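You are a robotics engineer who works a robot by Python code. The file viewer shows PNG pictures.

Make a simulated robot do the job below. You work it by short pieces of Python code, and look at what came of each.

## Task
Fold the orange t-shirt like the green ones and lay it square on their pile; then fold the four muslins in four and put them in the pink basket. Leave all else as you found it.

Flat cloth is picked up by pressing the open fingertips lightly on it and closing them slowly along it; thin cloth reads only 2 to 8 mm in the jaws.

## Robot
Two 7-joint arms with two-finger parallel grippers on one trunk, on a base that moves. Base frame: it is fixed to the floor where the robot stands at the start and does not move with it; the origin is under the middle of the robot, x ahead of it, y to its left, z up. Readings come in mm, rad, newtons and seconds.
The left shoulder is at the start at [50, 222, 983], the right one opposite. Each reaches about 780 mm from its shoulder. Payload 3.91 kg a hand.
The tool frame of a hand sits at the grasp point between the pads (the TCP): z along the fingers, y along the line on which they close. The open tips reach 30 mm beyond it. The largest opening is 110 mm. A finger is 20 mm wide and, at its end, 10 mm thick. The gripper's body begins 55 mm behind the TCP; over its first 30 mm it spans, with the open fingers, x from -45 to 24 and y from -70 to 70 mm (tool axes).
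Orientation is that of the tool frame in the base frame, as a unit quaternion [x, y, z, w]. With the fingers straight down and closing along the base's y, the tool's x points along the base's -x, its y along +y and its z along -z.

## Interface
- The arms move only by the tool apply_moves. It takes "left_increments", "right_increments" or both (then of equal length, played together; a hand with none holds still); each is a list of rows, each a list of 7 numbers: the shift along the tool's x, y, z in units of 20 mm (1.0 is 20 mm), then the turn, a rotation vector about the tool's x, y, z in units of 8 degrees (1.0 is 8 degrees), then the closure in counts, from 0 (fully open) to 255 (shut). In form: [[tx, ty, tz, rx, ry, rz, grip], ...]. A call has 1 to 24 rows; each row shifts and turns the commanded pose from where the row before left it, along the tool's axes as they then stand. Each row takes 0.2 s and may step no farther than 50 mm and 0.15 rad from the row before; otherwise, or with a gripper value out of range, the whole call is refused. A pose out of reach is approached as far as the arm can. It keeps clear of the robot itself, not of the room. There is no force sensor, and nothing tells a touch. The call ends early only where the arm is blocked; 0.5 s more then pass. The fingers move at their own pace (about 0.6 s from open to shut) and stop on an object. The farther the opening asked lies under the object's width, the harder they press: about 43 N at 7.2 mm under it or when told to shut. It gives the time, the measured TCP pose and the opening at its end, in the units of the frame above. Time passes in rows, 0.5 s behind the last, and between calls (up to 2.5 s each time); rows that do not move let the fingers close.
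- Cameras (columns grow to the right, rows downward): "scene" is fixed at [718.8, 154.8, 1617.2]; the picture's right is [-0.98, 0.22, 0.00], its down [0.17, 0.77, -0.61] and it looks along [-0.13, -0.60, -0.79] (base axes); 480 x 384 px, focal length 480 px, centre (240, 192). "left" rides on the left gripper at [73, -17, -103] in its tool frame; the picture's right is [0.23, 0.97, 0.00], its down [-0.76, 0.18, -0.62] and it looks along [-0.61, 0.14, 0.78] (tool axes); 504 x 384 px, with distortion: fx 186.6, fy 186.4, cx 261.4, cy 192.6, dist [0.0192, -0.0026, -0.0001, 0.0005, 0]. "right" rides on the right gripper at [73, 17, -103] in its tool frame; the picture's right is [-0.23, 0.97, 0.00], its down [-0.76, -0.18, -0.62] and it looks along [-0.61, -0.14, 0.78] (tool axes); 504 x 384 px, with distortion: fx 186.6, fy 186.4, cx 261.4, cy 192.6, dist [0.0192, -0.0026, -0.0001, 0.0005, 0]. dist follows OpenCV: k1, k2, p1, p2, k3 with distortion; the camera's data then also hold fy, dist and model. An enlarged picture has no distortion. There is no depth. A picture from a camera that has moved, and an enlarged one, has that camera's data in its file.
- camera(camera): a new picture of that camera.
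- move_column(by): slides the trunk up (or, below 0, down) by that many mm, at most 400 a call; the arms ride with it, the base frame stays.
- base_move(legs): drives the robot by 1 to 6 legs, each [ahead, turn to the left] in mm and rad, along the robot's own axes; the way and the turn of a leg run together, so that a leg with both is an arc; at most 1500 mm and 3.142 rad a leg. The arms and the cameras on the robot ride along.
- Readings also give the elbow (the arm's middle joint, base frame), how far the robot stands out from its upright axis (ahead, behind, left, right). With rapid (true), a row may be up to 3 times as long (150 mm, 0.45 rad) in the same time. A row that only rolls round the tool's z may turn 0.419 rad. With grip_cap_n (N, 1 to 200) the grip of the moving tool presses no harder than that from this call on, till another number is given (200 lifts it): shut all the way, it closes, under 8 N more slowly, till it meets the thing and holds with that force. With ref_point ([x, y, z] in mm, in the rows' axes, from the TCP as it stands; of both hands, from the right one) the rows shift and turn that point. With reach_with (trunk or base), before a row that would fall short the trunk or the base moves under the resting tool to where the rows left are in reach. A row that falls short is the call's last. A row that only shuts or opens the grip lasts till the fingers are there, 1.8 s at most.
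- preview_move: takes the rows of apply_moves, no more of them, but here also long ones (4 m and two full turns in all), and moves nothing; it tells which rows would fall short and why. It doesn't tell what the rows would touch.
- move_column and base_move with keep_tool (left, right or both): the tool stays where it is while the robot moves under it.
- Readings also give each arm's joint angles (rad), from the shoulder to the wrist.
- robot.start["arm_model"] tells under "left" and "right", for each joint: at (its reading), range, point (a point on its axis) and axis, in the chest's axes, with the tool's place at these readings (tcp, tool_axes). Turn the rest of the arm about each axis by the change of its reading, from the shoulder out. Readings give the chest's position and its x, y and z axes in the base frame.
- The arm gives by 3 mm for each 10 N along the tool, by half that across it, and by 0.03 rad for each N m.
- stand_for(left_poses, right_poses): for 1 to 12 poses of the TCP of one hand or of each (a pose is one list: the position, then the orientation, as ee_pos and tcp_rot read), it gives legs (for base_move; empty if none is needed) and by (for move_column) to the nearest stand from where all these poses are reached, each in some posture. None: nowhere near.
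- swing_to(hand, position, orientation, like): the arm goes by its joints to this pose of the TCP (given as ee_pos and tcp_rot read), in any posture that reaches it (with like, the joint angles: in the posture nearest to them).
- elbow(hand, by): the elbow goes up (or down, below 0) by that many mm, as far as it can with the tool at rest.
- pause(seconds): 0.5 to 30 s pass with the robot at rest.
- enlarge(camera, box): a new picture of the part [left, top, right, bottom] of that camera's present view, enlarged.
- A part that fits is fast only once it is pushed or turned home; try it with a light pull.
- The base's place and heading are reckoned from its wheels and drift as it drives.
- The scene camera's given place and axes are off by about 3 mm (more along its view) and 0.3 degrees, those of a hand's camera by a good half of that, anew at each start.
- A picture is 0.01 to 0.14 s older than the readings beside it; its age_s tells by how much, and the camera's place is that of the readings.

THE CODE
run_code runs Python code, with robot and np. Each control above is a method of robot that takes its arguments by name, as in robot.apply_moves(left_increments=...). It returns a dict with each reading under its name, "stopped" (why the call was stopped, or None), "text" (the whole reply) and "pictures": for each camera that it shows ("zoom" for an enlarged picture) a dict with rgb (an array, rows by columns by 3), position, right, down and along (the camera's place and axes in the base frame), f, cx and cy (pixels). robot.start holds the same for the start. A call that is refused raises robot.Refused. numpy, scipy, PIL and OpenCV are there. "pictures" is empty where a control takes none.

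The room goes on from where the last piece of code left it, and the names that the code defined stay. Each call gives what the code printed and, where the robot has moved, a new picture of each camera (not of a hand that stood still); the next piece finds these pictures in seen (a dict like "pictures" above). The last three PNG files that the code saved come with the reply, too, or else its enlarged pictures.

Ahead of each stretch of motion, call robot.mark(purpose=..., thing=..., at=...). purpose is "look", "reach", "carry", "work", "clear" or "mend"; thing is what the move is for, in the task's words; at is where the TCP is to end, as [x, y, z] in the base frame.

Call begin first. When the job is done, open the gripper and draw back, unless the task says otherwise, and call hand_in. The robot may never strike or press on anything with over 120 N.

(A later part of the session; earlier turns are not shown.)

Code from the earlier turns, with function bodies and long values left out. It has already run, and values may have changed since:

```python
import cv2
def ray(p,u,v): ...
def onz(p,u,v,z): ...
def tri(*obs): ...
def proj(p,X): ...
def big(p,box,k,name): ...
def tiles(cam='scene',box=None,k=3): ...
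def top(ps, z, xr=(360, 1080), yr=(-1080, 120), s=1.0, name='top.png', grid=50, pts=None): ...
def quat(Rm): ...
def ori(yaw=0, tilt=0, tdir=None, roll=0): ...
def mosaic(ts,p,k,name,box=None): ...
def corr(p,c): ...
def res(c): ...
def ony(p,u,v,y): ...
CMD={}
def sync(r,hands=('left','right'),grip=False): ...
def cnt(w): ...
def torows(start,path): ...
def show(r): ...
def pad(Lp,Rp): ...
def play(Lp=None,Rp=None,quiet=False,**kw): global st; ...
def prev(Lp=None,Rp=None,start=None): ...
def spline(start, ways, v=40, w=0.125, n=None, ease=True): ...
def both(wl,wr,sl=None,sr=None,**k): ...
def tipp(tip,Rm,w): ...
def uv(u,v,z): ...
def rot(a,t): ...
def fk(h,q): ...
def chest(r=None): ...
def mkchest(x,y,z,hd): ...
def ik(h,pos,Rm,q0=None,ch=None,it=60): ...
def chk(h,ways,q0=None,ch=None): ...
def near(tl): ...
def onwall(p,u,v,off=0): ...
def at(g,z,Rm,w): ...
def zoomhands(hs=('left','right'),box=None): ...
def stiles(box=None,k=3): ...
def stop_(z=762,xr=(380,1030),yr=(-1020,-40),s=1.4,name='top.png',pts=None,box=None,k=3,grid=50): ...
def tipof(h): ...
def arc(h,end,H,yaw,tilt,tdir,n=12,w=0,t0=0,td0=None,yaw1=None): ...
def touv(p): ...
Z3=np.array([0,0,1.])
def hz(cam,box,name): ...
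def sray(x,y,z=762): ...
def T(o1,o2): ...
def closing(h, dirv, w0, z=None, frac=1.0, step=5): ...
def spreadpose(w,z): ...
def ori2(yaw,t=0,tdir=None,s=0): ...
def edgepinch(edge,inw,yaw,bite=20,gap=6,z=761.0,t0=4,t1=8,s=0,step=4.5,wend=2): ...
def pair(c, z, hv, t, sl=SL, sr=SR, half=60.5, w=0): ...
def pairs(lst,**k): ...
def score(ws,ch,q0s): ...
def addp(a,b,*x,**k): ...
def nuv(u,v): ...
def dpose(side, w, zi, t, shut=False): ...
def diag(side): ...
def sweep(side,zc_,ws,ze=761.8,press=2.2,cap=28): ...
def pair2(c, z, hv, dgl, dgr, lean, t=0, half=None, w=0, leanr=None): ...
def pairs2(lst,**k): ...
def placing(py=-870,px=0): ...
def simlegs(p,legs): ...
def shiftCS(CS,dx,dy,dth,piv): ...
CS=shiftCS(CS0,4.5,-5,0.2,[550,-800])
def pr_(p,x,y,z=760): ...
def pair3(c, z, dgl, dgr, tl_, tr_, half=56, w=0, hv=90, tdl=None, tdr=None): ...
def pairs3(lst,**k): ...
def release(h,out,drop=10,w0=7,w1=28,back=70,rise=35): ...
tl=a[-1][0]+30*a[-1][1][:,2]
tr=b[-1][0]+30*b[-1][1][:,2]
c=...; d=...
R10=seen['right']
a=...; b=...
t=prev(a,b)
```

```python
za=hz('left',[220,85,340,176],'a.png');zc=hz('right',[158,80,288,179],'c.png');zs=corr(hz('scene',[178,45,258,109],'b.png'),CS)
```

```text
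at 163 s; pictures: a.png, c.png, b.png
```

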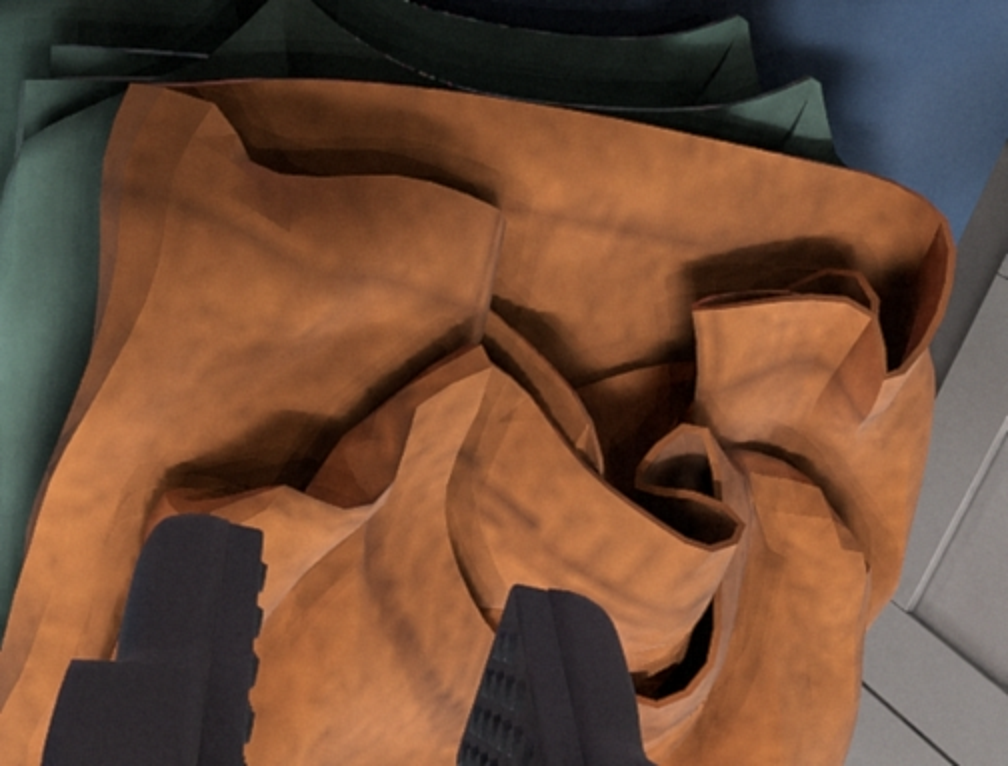

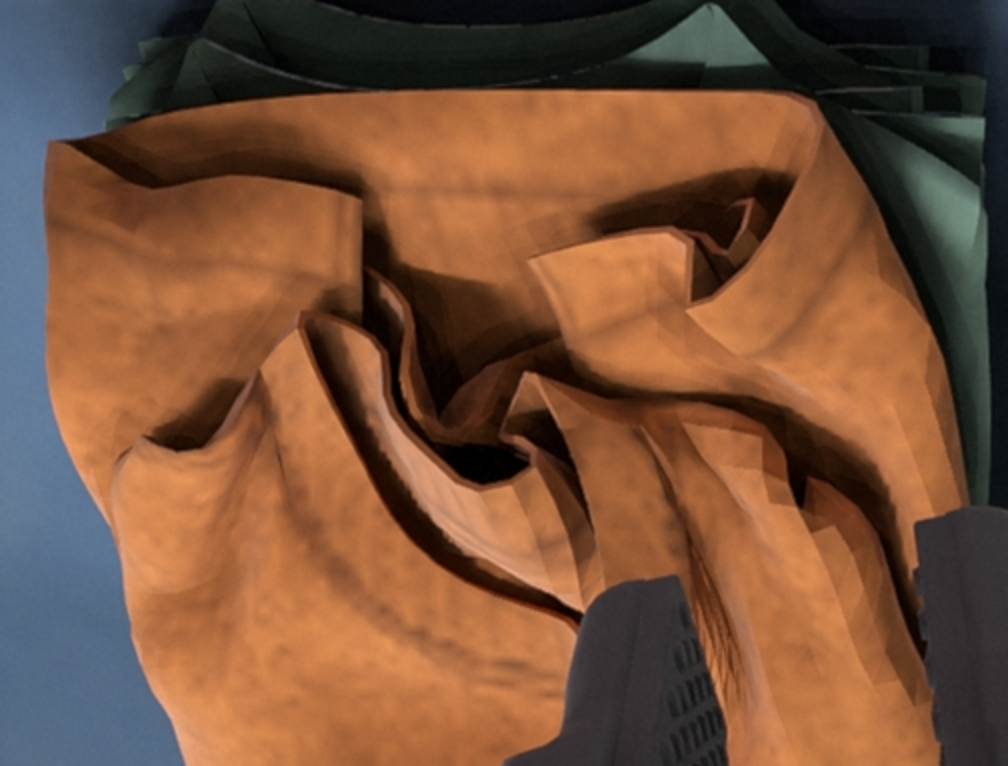

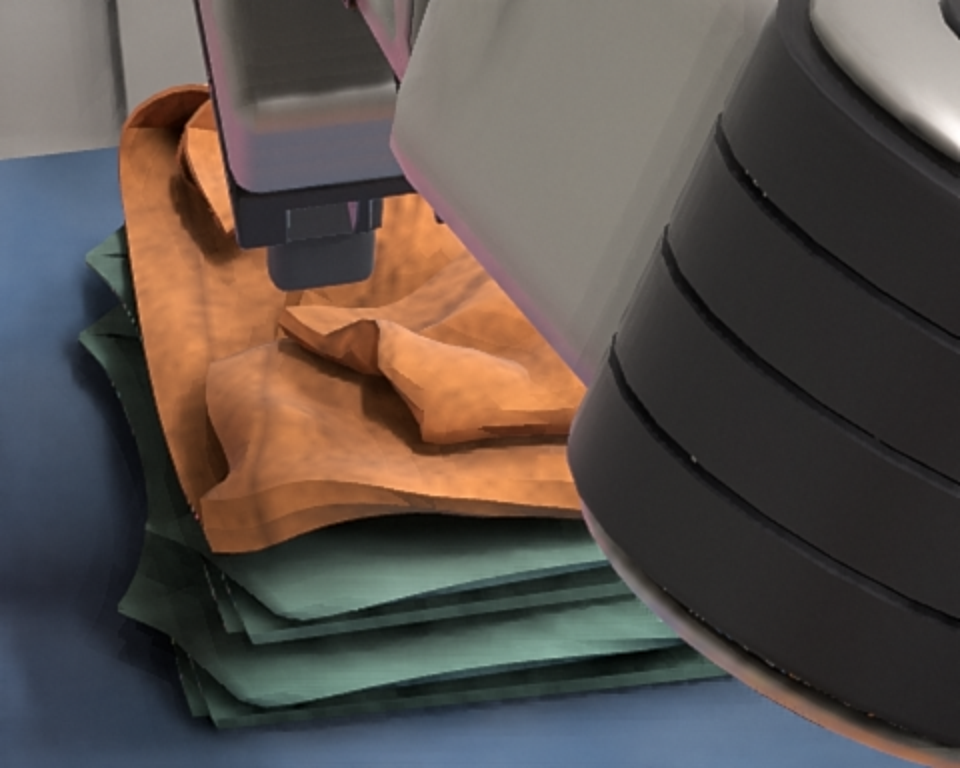

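```python
def T2(n,a_,c_,A=None,C=None):
    p,e=tri((A or za,a_[0]/2,a_[1]/2),(C or zc,c_[0]/2,c_[1]/2));print(n,p,e);return p
T2('left tip',(484,345),(302,313));T2('right tip',(697,427),(530,374));T2('back neck bend',(738,535),(530,462));T2('back neck mid',(712,549),(482,487))
T2('hem corner L',(132,85),(51,142));T2('L flap end',(499,210),(360,199));T2('R flap end',(696,307),(530,260));T2('R flap bend',(887,373),(690,307));T2('hem corner R',(945,218),(812,102))
T2('L shoulder',(166,492),(140,437));T2('L sh2',(287,487),(225,425));T2('R shoulder',(820,487),(768,428));T2('green tip R',(813,78),(713,3))
p,e=tri((za,650/2,703/2),(R10,160+318/2*140/504,0+648/2*107/384));print('front neck',p,e)
```

```text
left tip [ 602.2 -851.1  821.1] [0.4, 0.4]
right tip [ 593.6 -890.9  825.2] [0.2, 0.2]
back neck bend [ 583.7 -894.2  838.6] [0.9, 0.9]
back neck mid [ 582.  -887.3  841.9] [0.0, 0.0]
hem corner L [ 625.2 -801.   803.5] [0.2, 0.2]
L flap end [ 615.7 -857.7  805.7] [0.7, 0.7]
R flap end [ 608.3 -890.3  815.9] [0.5, 0.5]
R flap bend [ 605.4 -920.4  829.6] [0.6, 0.6]
hem corner R [ 626.3 -936.3  812.6] [1.1, 1.1]
L shoulder [ 578.4 -808.3  817.9] [0.7, 0.7]
L sh2 [ 580.2 -826.6  818. ] [1.3, 1.3]
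R shoulder [ 582.4 -927.1  820. ] [0.5, 0.5]
green tip R [ 637.8 -917.1  792.6] [0.2, 0.2]
front neck [ 549.6 -895.2  834. ] [0.9, 0.9]
at 163 s; pictures: none, as the robot has not moved
```

```python
Rr_=ori(-180,6,90)
b=spline(CMD['right'],[tipp([599,-900,862],Rr_,24),tipp([597,-898,836],Rr_,24),tipp([593,-898,819],Rr_,24)],v=18)
b+=[tipp([593,-898,819],Rr_,w) for w in (18,12,6,0,0)]
t=prev(None,b);print(t)
if 'short' not in t:
    play(None,b);zoomhands(box=[190,80,350,202])
```

```text
every row is in reach
left [ 601.5 -782.3  921.6] err [-0.5  0.  -0.6] ang 0.3 w 22.3 q [2.16, 0.39, -1.9, 1.8, -1.01, 0.95, 1.48] elb [561.0, -419.0, 1136.0]
right [ 593.3 -900.8  848.7] err [ 0.3  0.3 -0.1] ang 0.4 w 0.8 q [2.05, 0.7, -2.0, 1.84, -1.17, 1.31, 0.8] elb [385.0, -1113.0, 1087.0]
t 166.4 chest [210.9, -665.9, 984.2] stopped None
at 166 s; pictures: scene, right, hands.png
```

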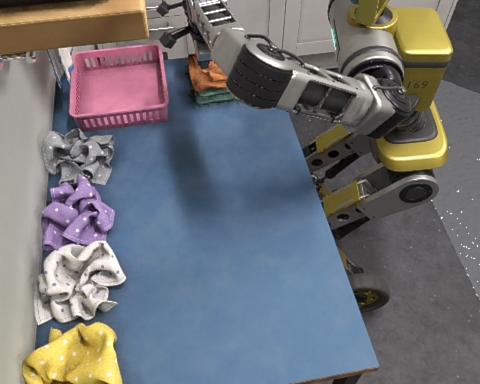

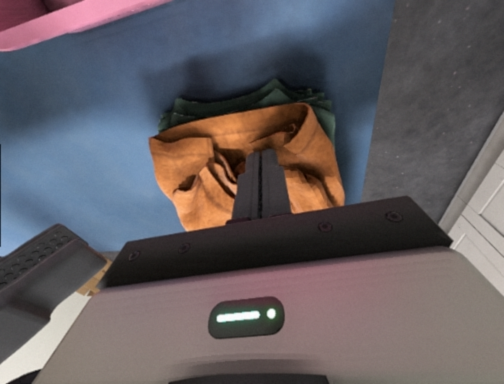

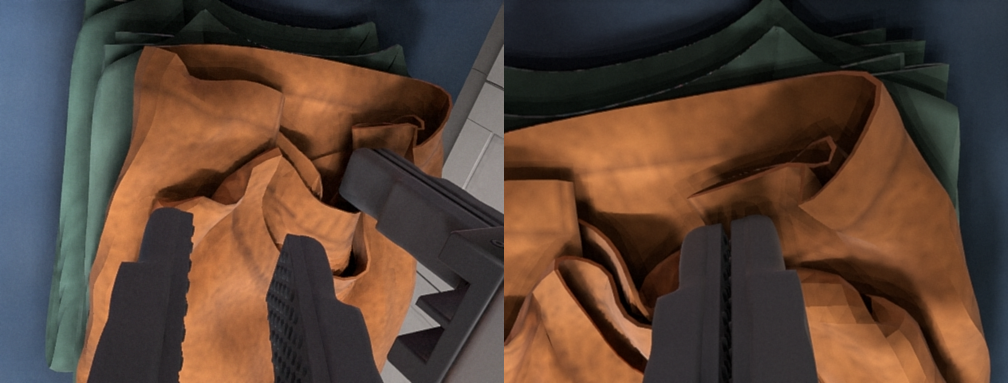

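```python
b=spline(CMD['right'],[tipp([603,-909,833],ori(-180,14,90),0),tipp([621,-926,826],ori(-180,28,90),0)],v=10)
t=prev(None,b);print(t)
if 'short' not in t:
    play(None,b);zoomhands(box=[170,80,350,217]);za=hz('left',[220,85,350,184],'a.png');zc=hz('right',[130,70,330,222],'c.png')
```

```text
every row is in reach
left [ 601.5 -782.2  921.7] err [-0.5  0.1 -0.5] ang 0.3 w 22.3 q [2.16, 0.39, -1.9, 1.8, -1.01, 0.95, 1.48] elb [561.0, -419.0, 1136.0]
right [ 621.4 -939.8  852.2] err [ 0.4  0.3 -0.3] ang 0.3 w 0.8 q [1.88, 0.87, -1.88, 1.62, -0.94, 1.27, 0.41] elb [359.0, -1147.0, 1041.0]
t 168.3 chest [210.9, -665.9, 984.2] stopped None
at 168 s; pictures: scene, right, hands.png, a.png, c.png
```

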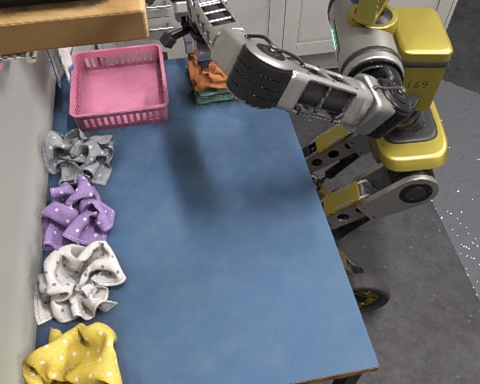

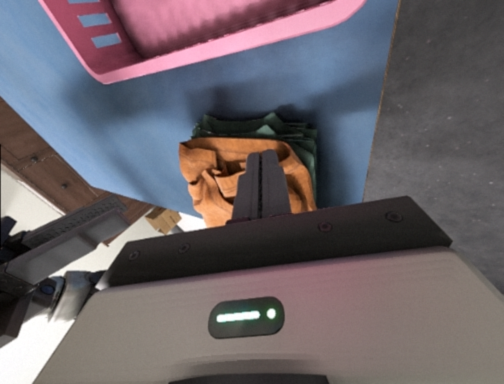

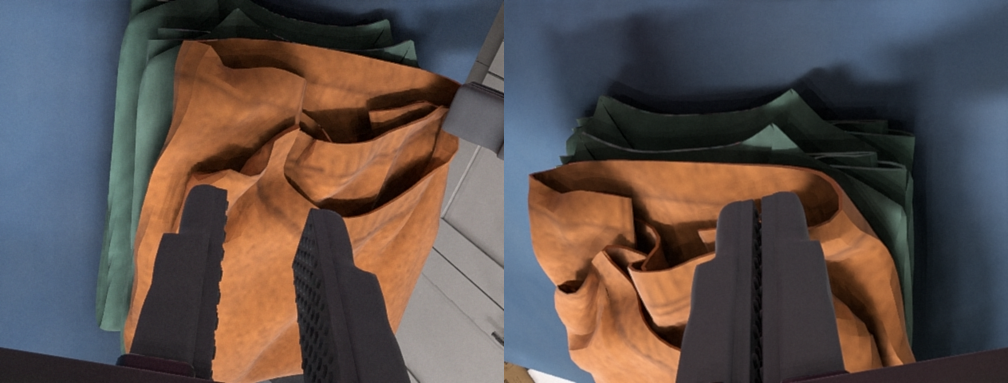

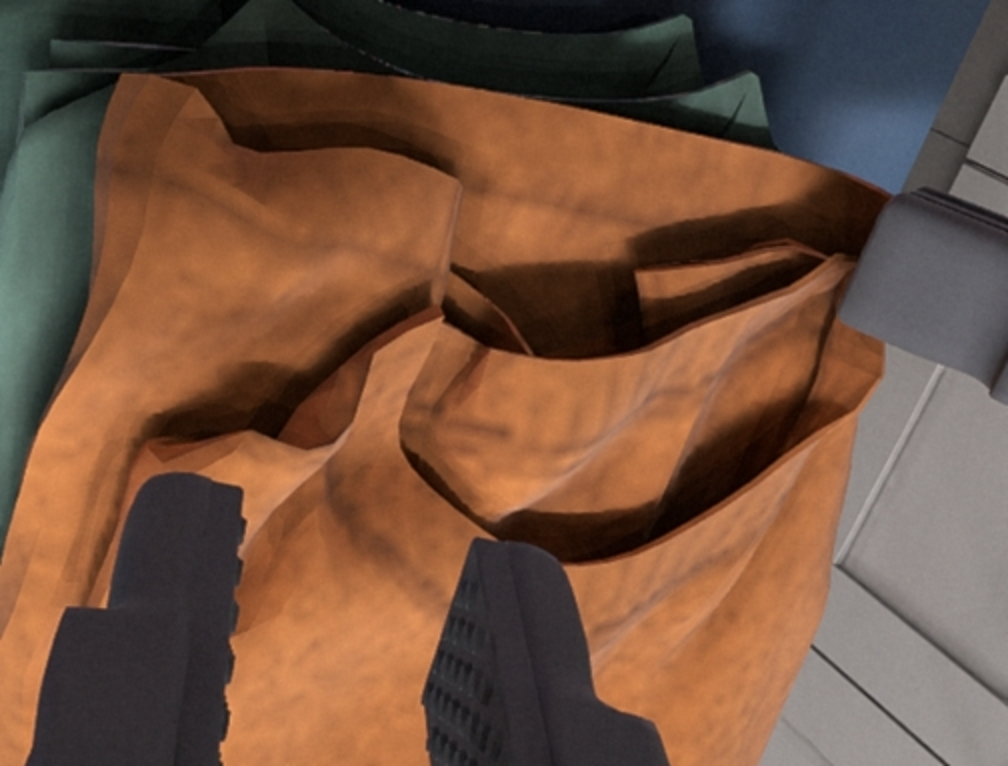

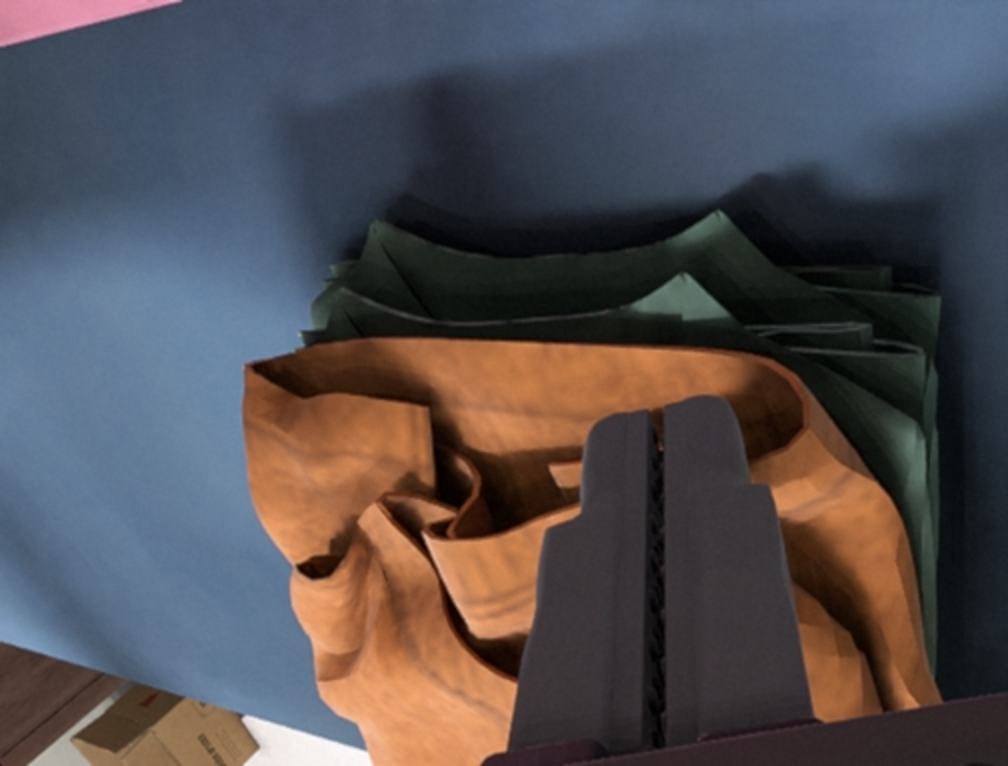

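```python
Rl=ori(180,21,270)
a,b=both([tipp([597,-835,858],Rl,24),tipp([595,-848,828],Rl,24),tipp([595,-851,813],Rl,24)],[tipp([622,-927,824],ori(-180,33,90),0)],v=18)
a+=[tipp([595,-851,813],Rl,w) for w in (18,12,6,0,0)]
t=prev(a,b);print(t)
if 'short' not in t:
    play(a,b);zoomhands(box=[170,80,350,217])
```

```text
every row is in reach
left [ 593.9 -840.7  841. ] err [-1.1 -0.5 -0. ] ang 0.1 w 0.0 q [2.05, 0.12, -2.0, 1.66, -1.09, 0.83, 1.56] elb [573.0, -501.0, 1114.0]
right [ 622.6 -942.9  849.1] err [ 0.6  0.4 -0.1] ang 0.3 w 0.8 q [1.83, 0.9, -1.86, 1.59, -0.87, 1.26, 0.34] elb [355.0, -1151.0, 1030.0]
t 171.4 chest [210.9, -665.9, 983.8] stopped None
at 171 s; pictures: scene, right, left, hands.png
```

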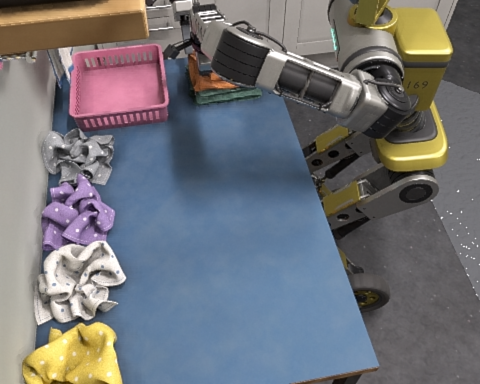

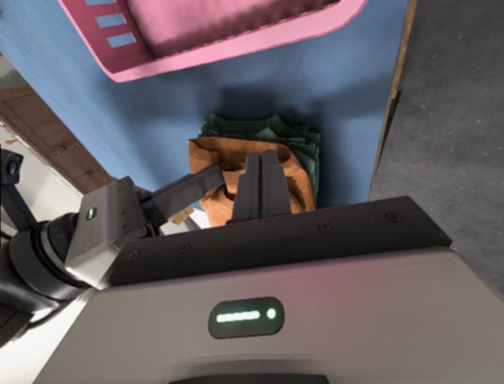

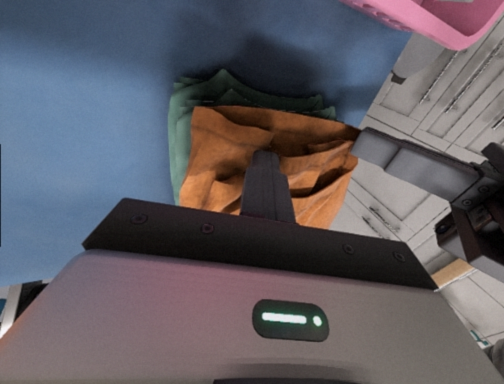

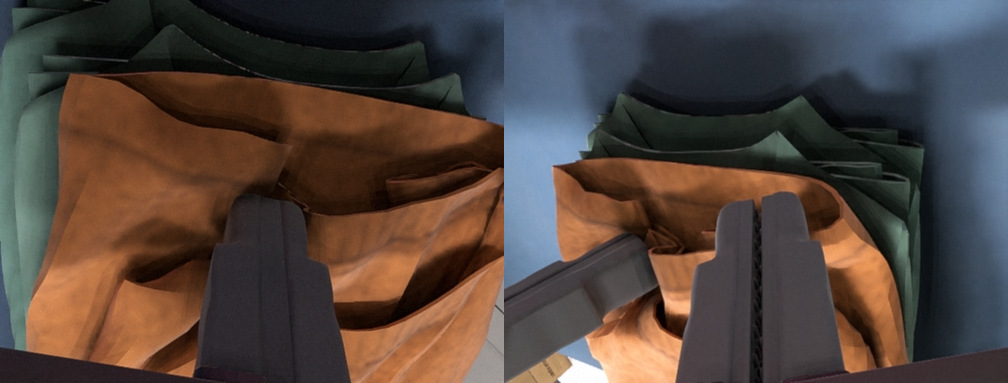

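```python
a=[tipp([595,-851,807],Rl,0)]
a+=spline(a[-1],[tipp([619,-824,804],Rl,0)],v=7)
a+=spline(a[-1],[tipp([621,-818,825],Rl,0),tipp([615,-795,860],Rl,20)],v=20)
play(a);za=hz('left',[200,70,380,207],'a.png');zc=hz('right',[130,90,330,242],'c.png')
```

```text
left [ 614.1 -784.5  887.8] err [-0.9 -0.3 -0.2] ang 0.4 w 19.7 q [2.12, 0.33, -1.96, 1.75, -1.03, 0.94, 1.45] elb [568.0, -437.0, 1128.0]
right [ 622.4 -943.   849.2] err [0.4 0.3 0. ] ang 0.3 w 0.8 q [1.83, 0.9, -1.86, 1.59, -0.87, 1.26, 0.34] elb [354.0, -1152.0, 1030.0]
t 174.4 chest [210.9, -666.0, 983.8] stopped None
at 174 s; pictures: scene, left, a.png, c.png
```

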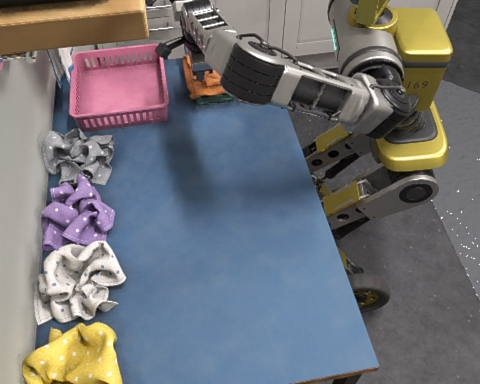

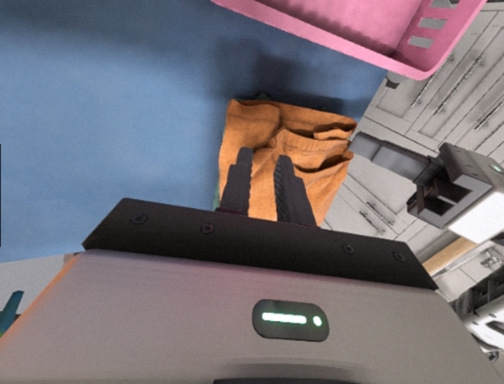

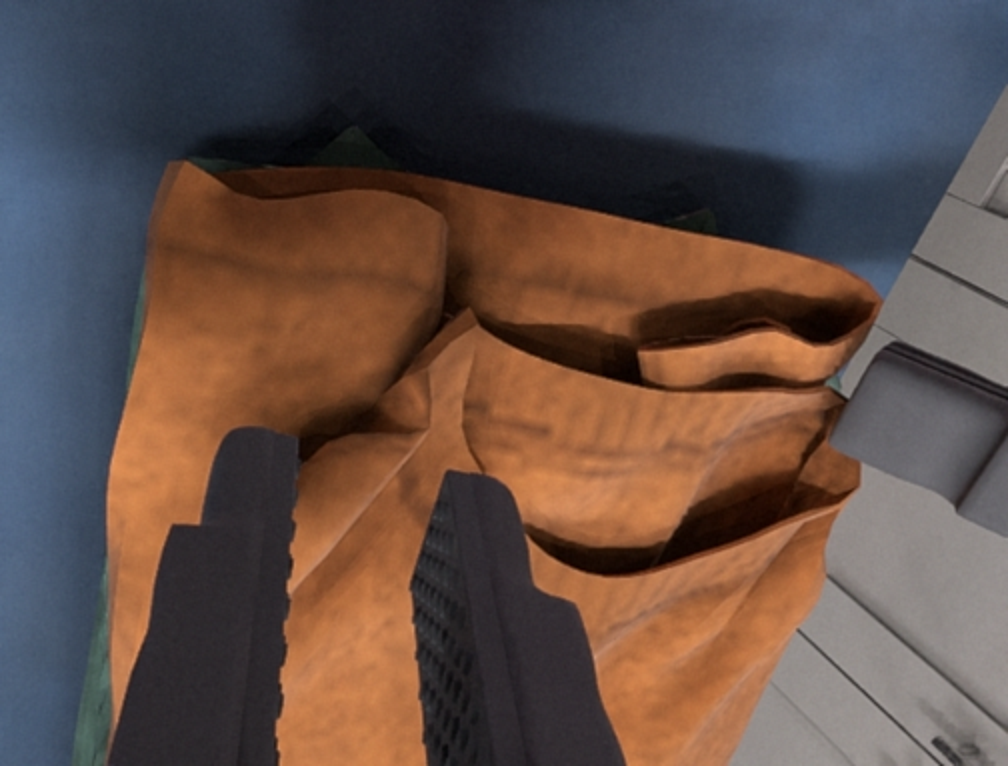

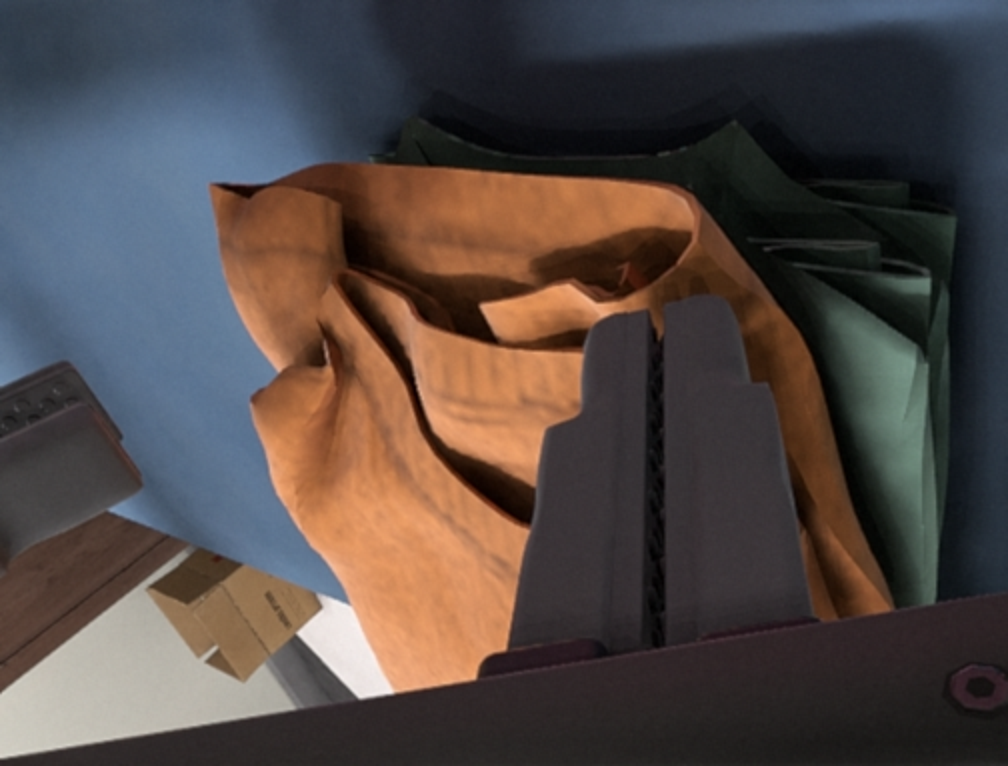

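```python
T2('left tip',(470,308),(340,275));T2('hem corner L',(185,161),(211,184));T2('L flap end',(440,213),(338,203));T2('R flap end',(640,349),(481,305));T2('hem corner R',(880,300),(695,195));T2('green tip L (lower)',(355,126),(413,117))
zs=corr(hz('scene',[175,40,275,120],'b.png'),CS)
_=top(tiles('right',box=[130,90,400,240],k=3),810,xr=(400,700),yr=(-1010,-740),s=3,name='c.png')
_=top(tiles('left',box=[180,70,400,240],k=3),810,xr=(400,700),yr=(-1010,-740),s=3,name='a.png')
```

```text
left tip [ 627.2 -835.5  812.8] [0.6, 0.6]
hem corner L [ 642.2 -783.   801.4] [0.1, 0.1]
L flap end [ 639.2 -830.3  802.1] [1.1, 1.1]
R flap end [ 623.  -876.5  813.1] [0.3, 0.3]
hem corner R [ 642.  -931.6  813.5] [3.1, 3.1]
green tip L (lower) [ 645.  -825.1  769.2] [0.2, 0.2]
at 174 s; pictures: b.png, c.png, a.png
```

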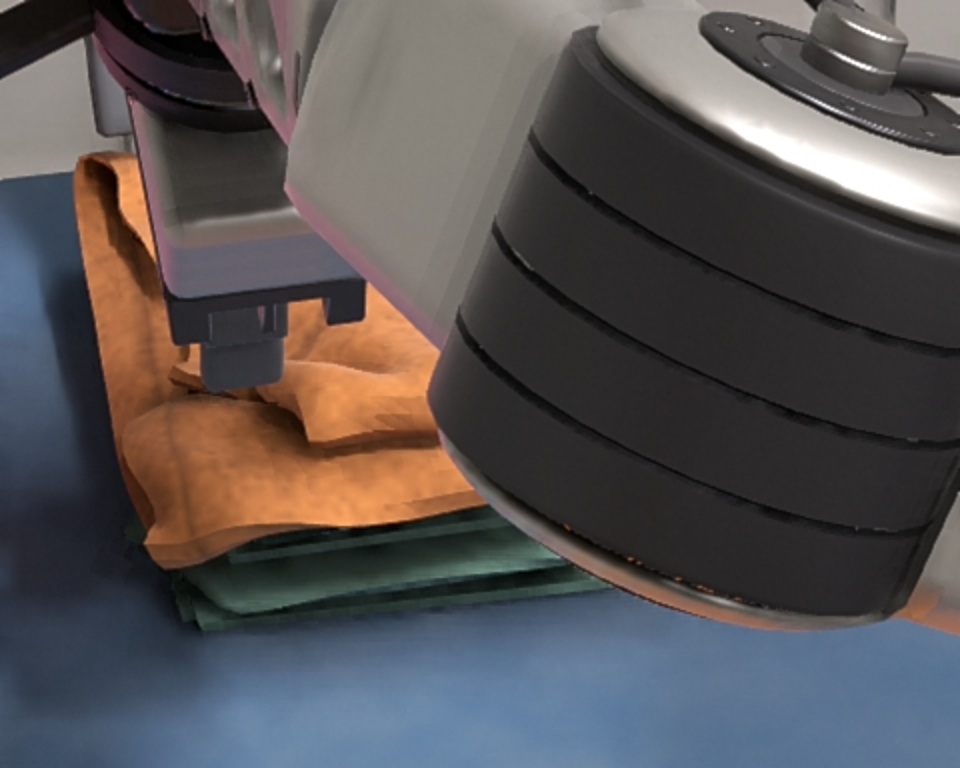

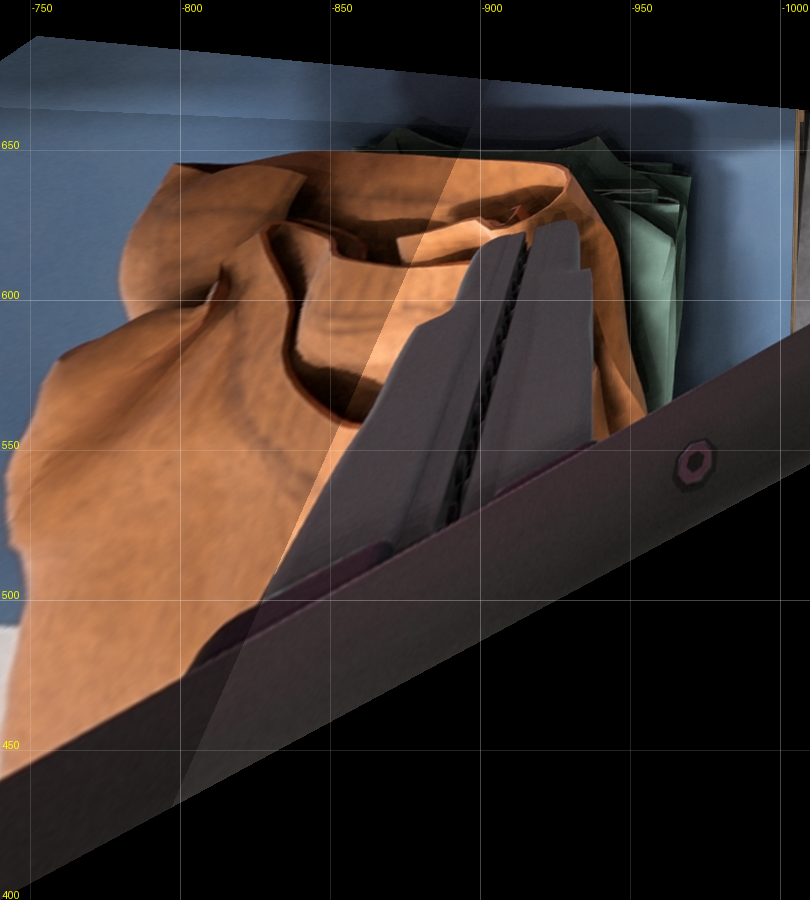

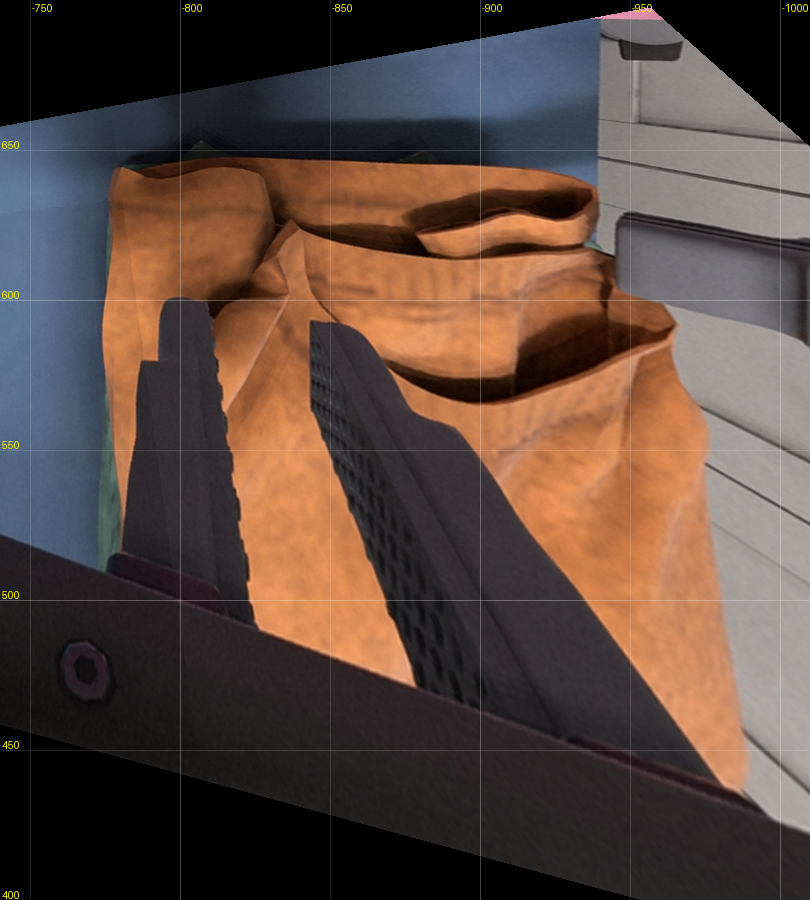

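```python
Rr_=CMD['right'][1]
b=[tipp([625,-929,820],Rr_,0),tipp([628,-932,817],Rr_,0),tipp([628,-932,819],Rr_,8),tipp([629,-936,824],Rr_,15)]
b+=spline(b[-1],[tipp([630,-958,850],Rr_,20),tipp([605,-935,935],ori(-180,12,90),30)],v=30)
a=spline(CMD['left'],[tipp([615,-720,900],ori(180,15,290),25),tipp([640,-520,930],ori(175,10,0),30)],v=40)
t=prev(a,b);print(t)
if 'short' not in t:
    robot.mark(purpose='clear',thing='folded orange t-shirt',at=b[-1][0].tolist())
    play(a,b)
    zs=corr(hz('scene',[175,30,285,118],'b.png'),CS)
    _=top(tiles('right',box=[130,40,400,240],k=3),815,xr=(400,700),yr=(-1010,-740),s=3,name='c.png')
```

```text
every row is in reach
left [ 633.8 -519.9  958.6] err [-1.   0.1 -0.9] ang 0.2 w 29.7 q [2.53, 0.94, -2.13, 2.04, -1.15, 1.5, 1.09] elb [473.0, -261.0, 1134.0]
right [ 605.3 -941.   964.6] err [0.3 0.2 0.3] ang 0.3 w 30.2 q [2.17, 0.76, -1.86, 1.6, -0.97, 1.57, 0.6] elb [358.0, -1123.0, 1108.0]
t 176.9 chest [210.9, -666.0, 984.8] stopped None
at 177 s; pictures: scene, right, left, b.png, c.png
```

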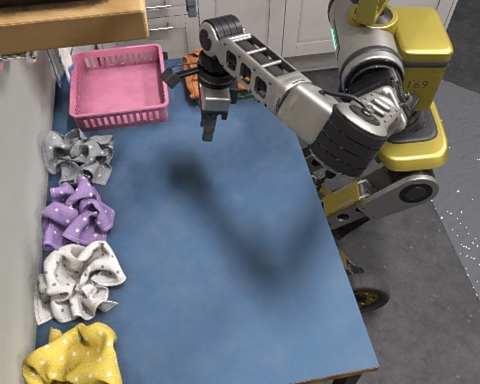

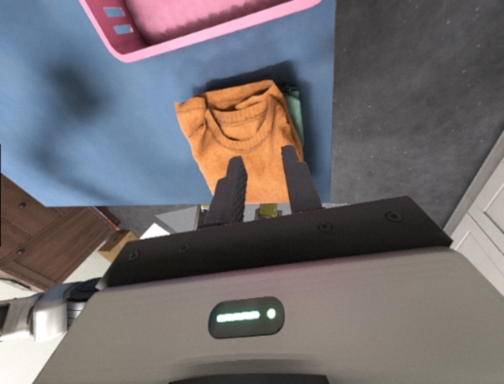

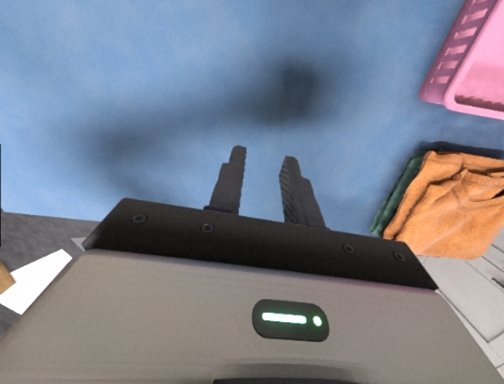

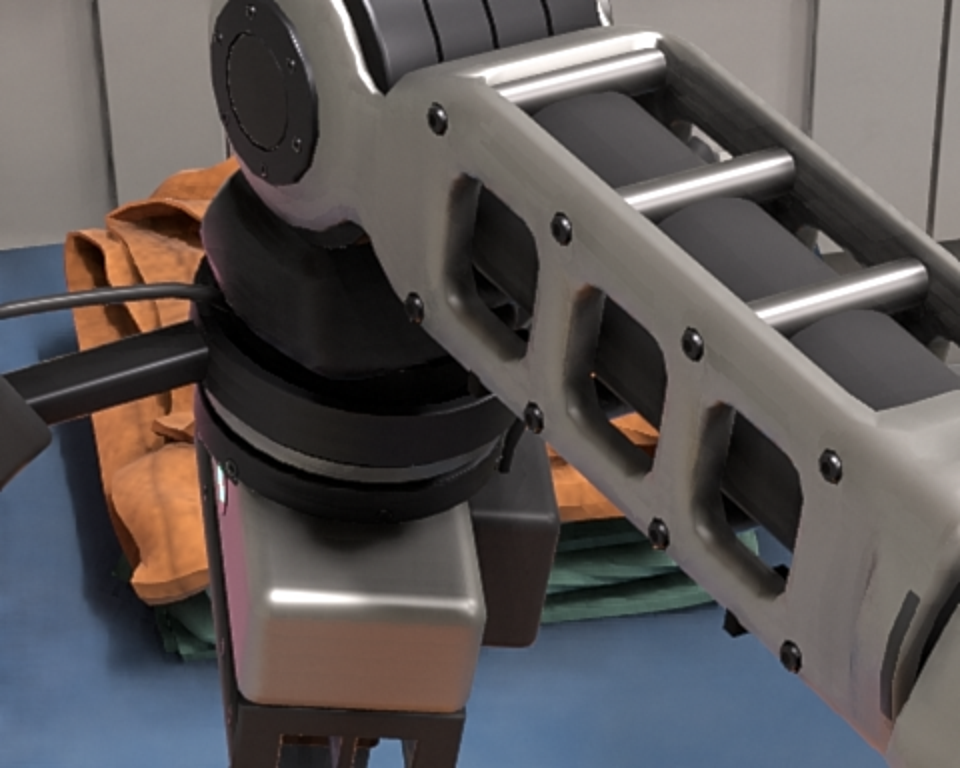

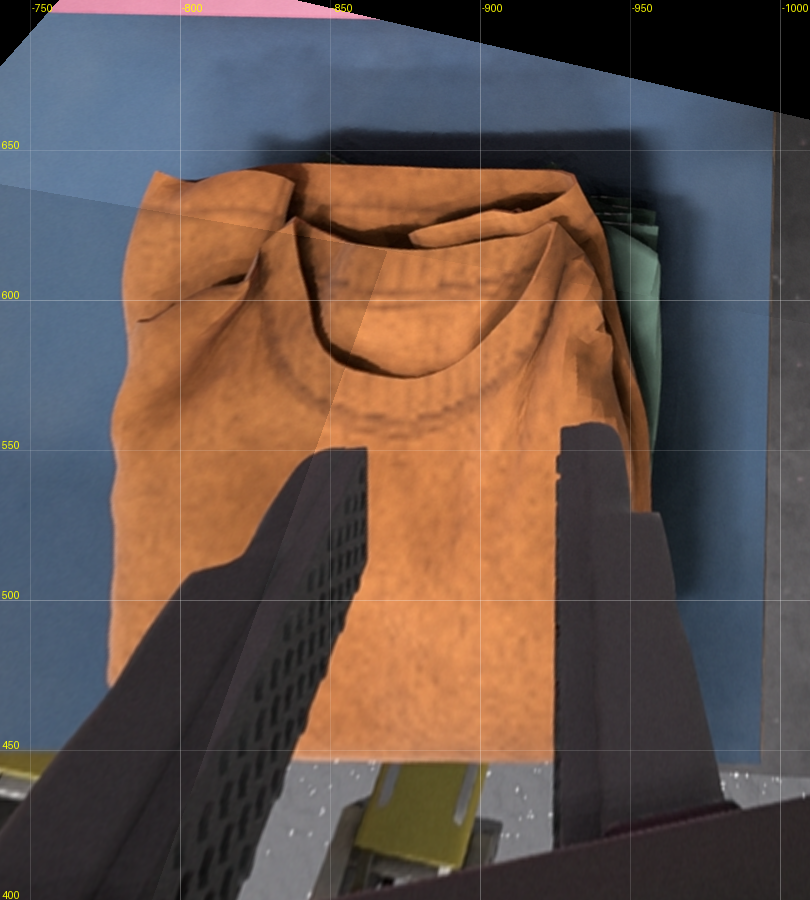

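```python
def rect(ps,z,xr,yr,s):
    xs=np.arange(xr[1],xr[0],-1/s);ys=np.arange(yr[1],yr[0],-1/s);Y,X=np.meshgrid(ys,xs);Pw=np.stack([X.ravel(),Y.ravel(),np.full(X.size,float(z))],-1)
    out=np.zeros(X.shape+(3,),np.float32)
    for p in ps:
        uv=proj(p,Pw).reshape(X.shape+(2,)).astype(np.float32);h,w=p['rgb'].shape[:2]
        m=(uv[...,0]>=0.5)&(uv[...,0]<=w-0.5)&(uv[...,1]>=0.5)&(uv[...,1]<=h-0.5)
        im=cv2.remap(np.ascontiguousarray(p['rgb']),uv[...,0]-0.5,uv[...,1]-0.5,cv2.INTER_LINEAR,borderMode=cv2.BORDER_REPLICATE);out[m]=im[m]
    return out
def stereo(A,B,xr,yr,zs_,s=1.0,sig=5):
    best=None
    for z in zs_:
        a=rect(A,z,xr,yr,s).mean(2);b=rect(B,z,xr,yr,s).mean(2)
        f=lambda x:cv2.GaussianBlur(x,(0,0),1.0)-cv2.GaussianBlur(x,(0,0),4)
        a,b=f(a),f(b);g=lambda x:cv2.GaussianBlur(x,(0,0),sig)
        c=g(a*b)/np.sqrt(g(a*a)*g(b*b)+1e-3)
        if best is None: best=c;Z=np.full(c.shape,z,float)
        else: m=c>best;best[m]=c[m];Z[m]=z
    return Z,best
zl=hz('left',[365,130,504,270],'a.png');zr=robot.enlarge(camera='right',box=[160,70,340,207])['pictures']['zoom']
Z,cf=stereo([zl],[zr],(440,650),(-960,-780),np.arange(790,860,1.5),sig=7)
Zs=np.where(cf>0.45,Z,0)[10::20,10::20].astype(int);print(Zs)
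```

```text
[[  0   0 790 818   0   0 800   0   0]
 [  0 812   0   0 826 806 802   0   0]
 [814   0   0   0   0 820   0   0   0]
 [823 827   0 812   0   0 821   0   0]
 [824   0   0   0   0 817 845   0   0]
 [824   0 808   0 829   0   0   0   0]
 [824 856 854   0   0   0 799   0   0]
 [809   0   0   0   0   0   0   0   0]
 [  0   0   0   0   0   0   0   0   0]
 [  0   0   0   0   0   0   0   0   0]]
at 177 s; pictures: a.png
```

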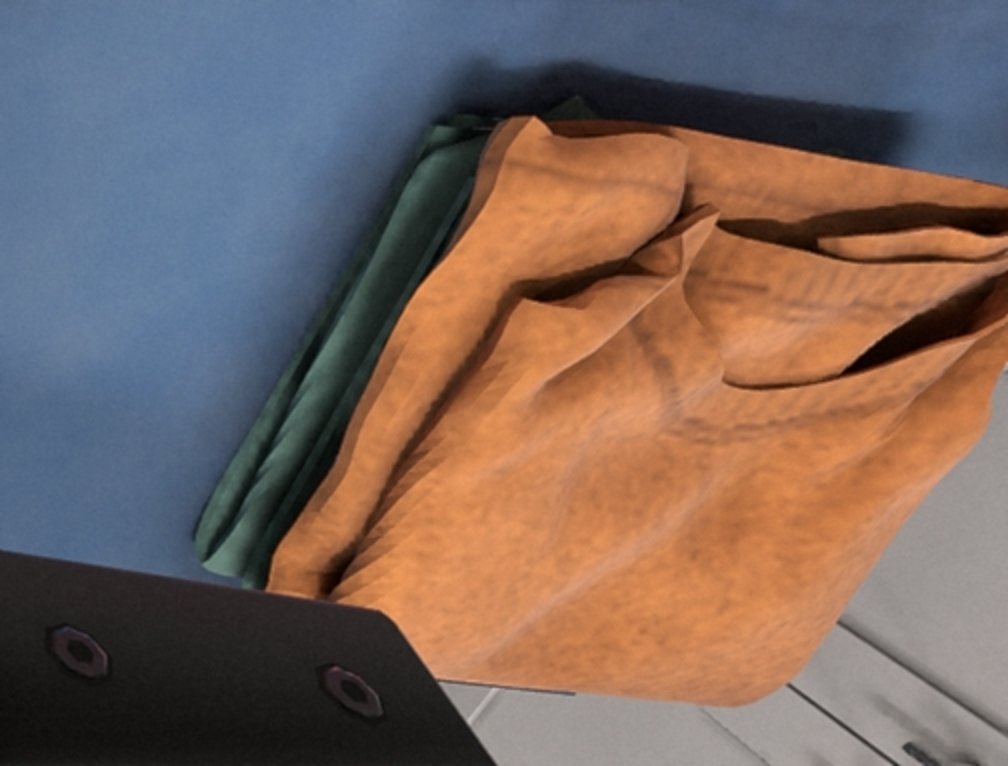

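```python
Rr_=ori(-180)
def pat(x,y,w,z=801,top_=842):
    return [tipp([x,y,zz],Rr_,w) for zz in (top_-8,top_-20,z+8,z,z,z+12,top_-8)]
b=spline(CMD['right'],[tipp([570,-880,875],ori(-180,4,90),70),tipp([566,-872,845],Rr_,70)],v=30)+pat(566,-872,70)
b+=[tipp([552,-872,848],Rr_,66),tipp([526,-872,848],Rr_,60)]+pat(512,-872,56)
b+=spline(b[-1],[tipp([520,-872,880],Rr_,50),tipp([600,-860,940],Rr_,40)],v=40)
t=prev(None,b);print(len(b),t)
if 'short' not in t:
    robot.mark(purpose='work',thing='folded orange t-shirt, pat it flat',at=[566,-872,831])
    play(None,b)
    zl=hz('left',[365,130,504,270],'a.png')
    _=top(tiles('right',box=[130,40,400,240],k=3),815,xr=(400,700),yr=(-1010,-740),s=3,name='c.png')
```

```text
27 every row is in reach
left [ 634.1 -520.   958.3] err [-0.7  0.  -1.2] ang 0.2 w 29.7 q [2.53, 0.94, -2.13, 2.04, -1.15, 1.5, 1.09] elb [473.0, -261.0, 1134.0]
right [ 600.9 -859.7  970.2] err [0.9 0.3 0.2] ang 0.2 w 39.7 q [2.24, 0.49, -1.88, 1.64, -0.99, 1.58, 0.84] elb [396.0, -1062.0, 1148.0]
t 183.8 chest [210.9, -665.9, 984.6] stopped None
at 184 s; pictures: scene, right, a.png, c.png
```

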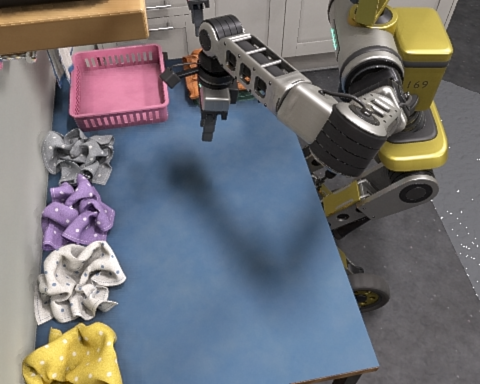

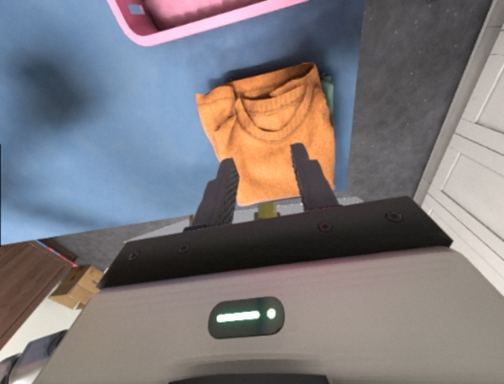

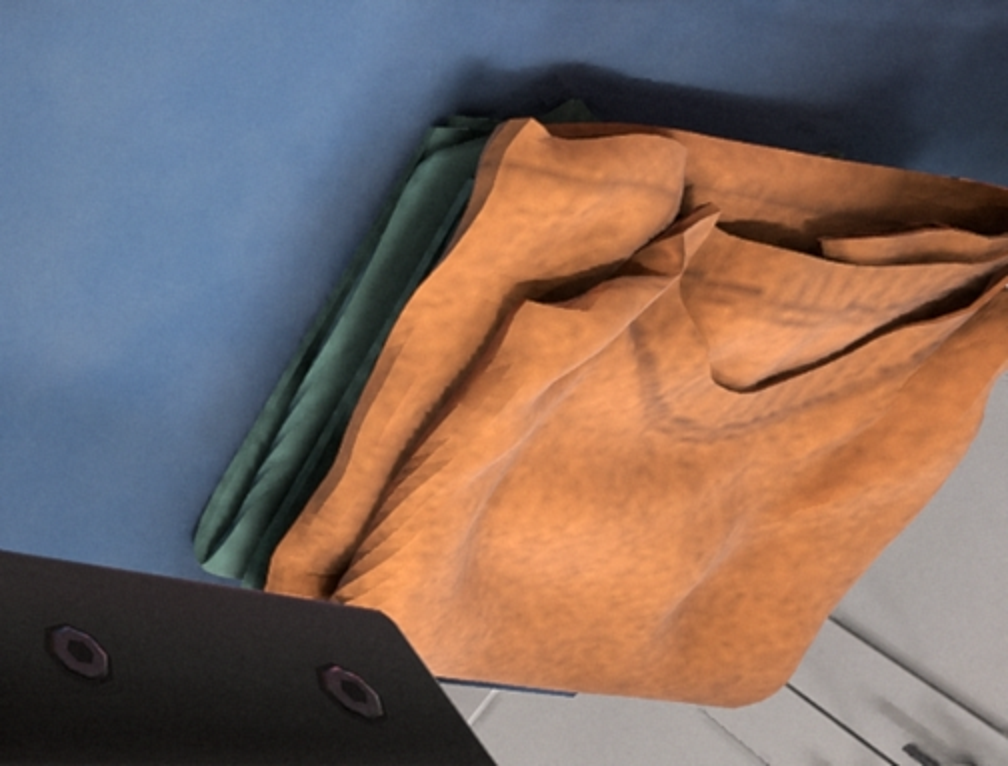

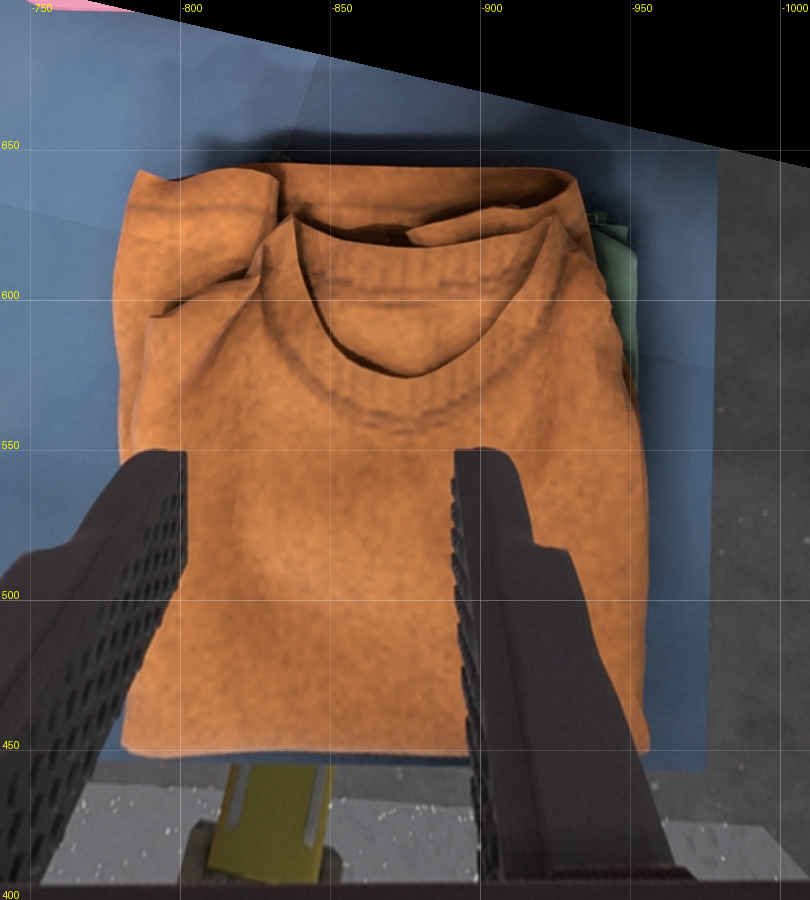

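```python
z1=corr(hz('scene',[35,120,125,192],'a.png'),CS);z2=corr(hz('scene',[30,170,130,250],'b.png'),CS)
_=stop_(z=762,xr=(800,1040),yr=(-790,-110),s=2.3,name='c.png',box=[0,110,150,384],k=5)
```

```text
at 184 s; pictures: a.png, b.png, c.png
```

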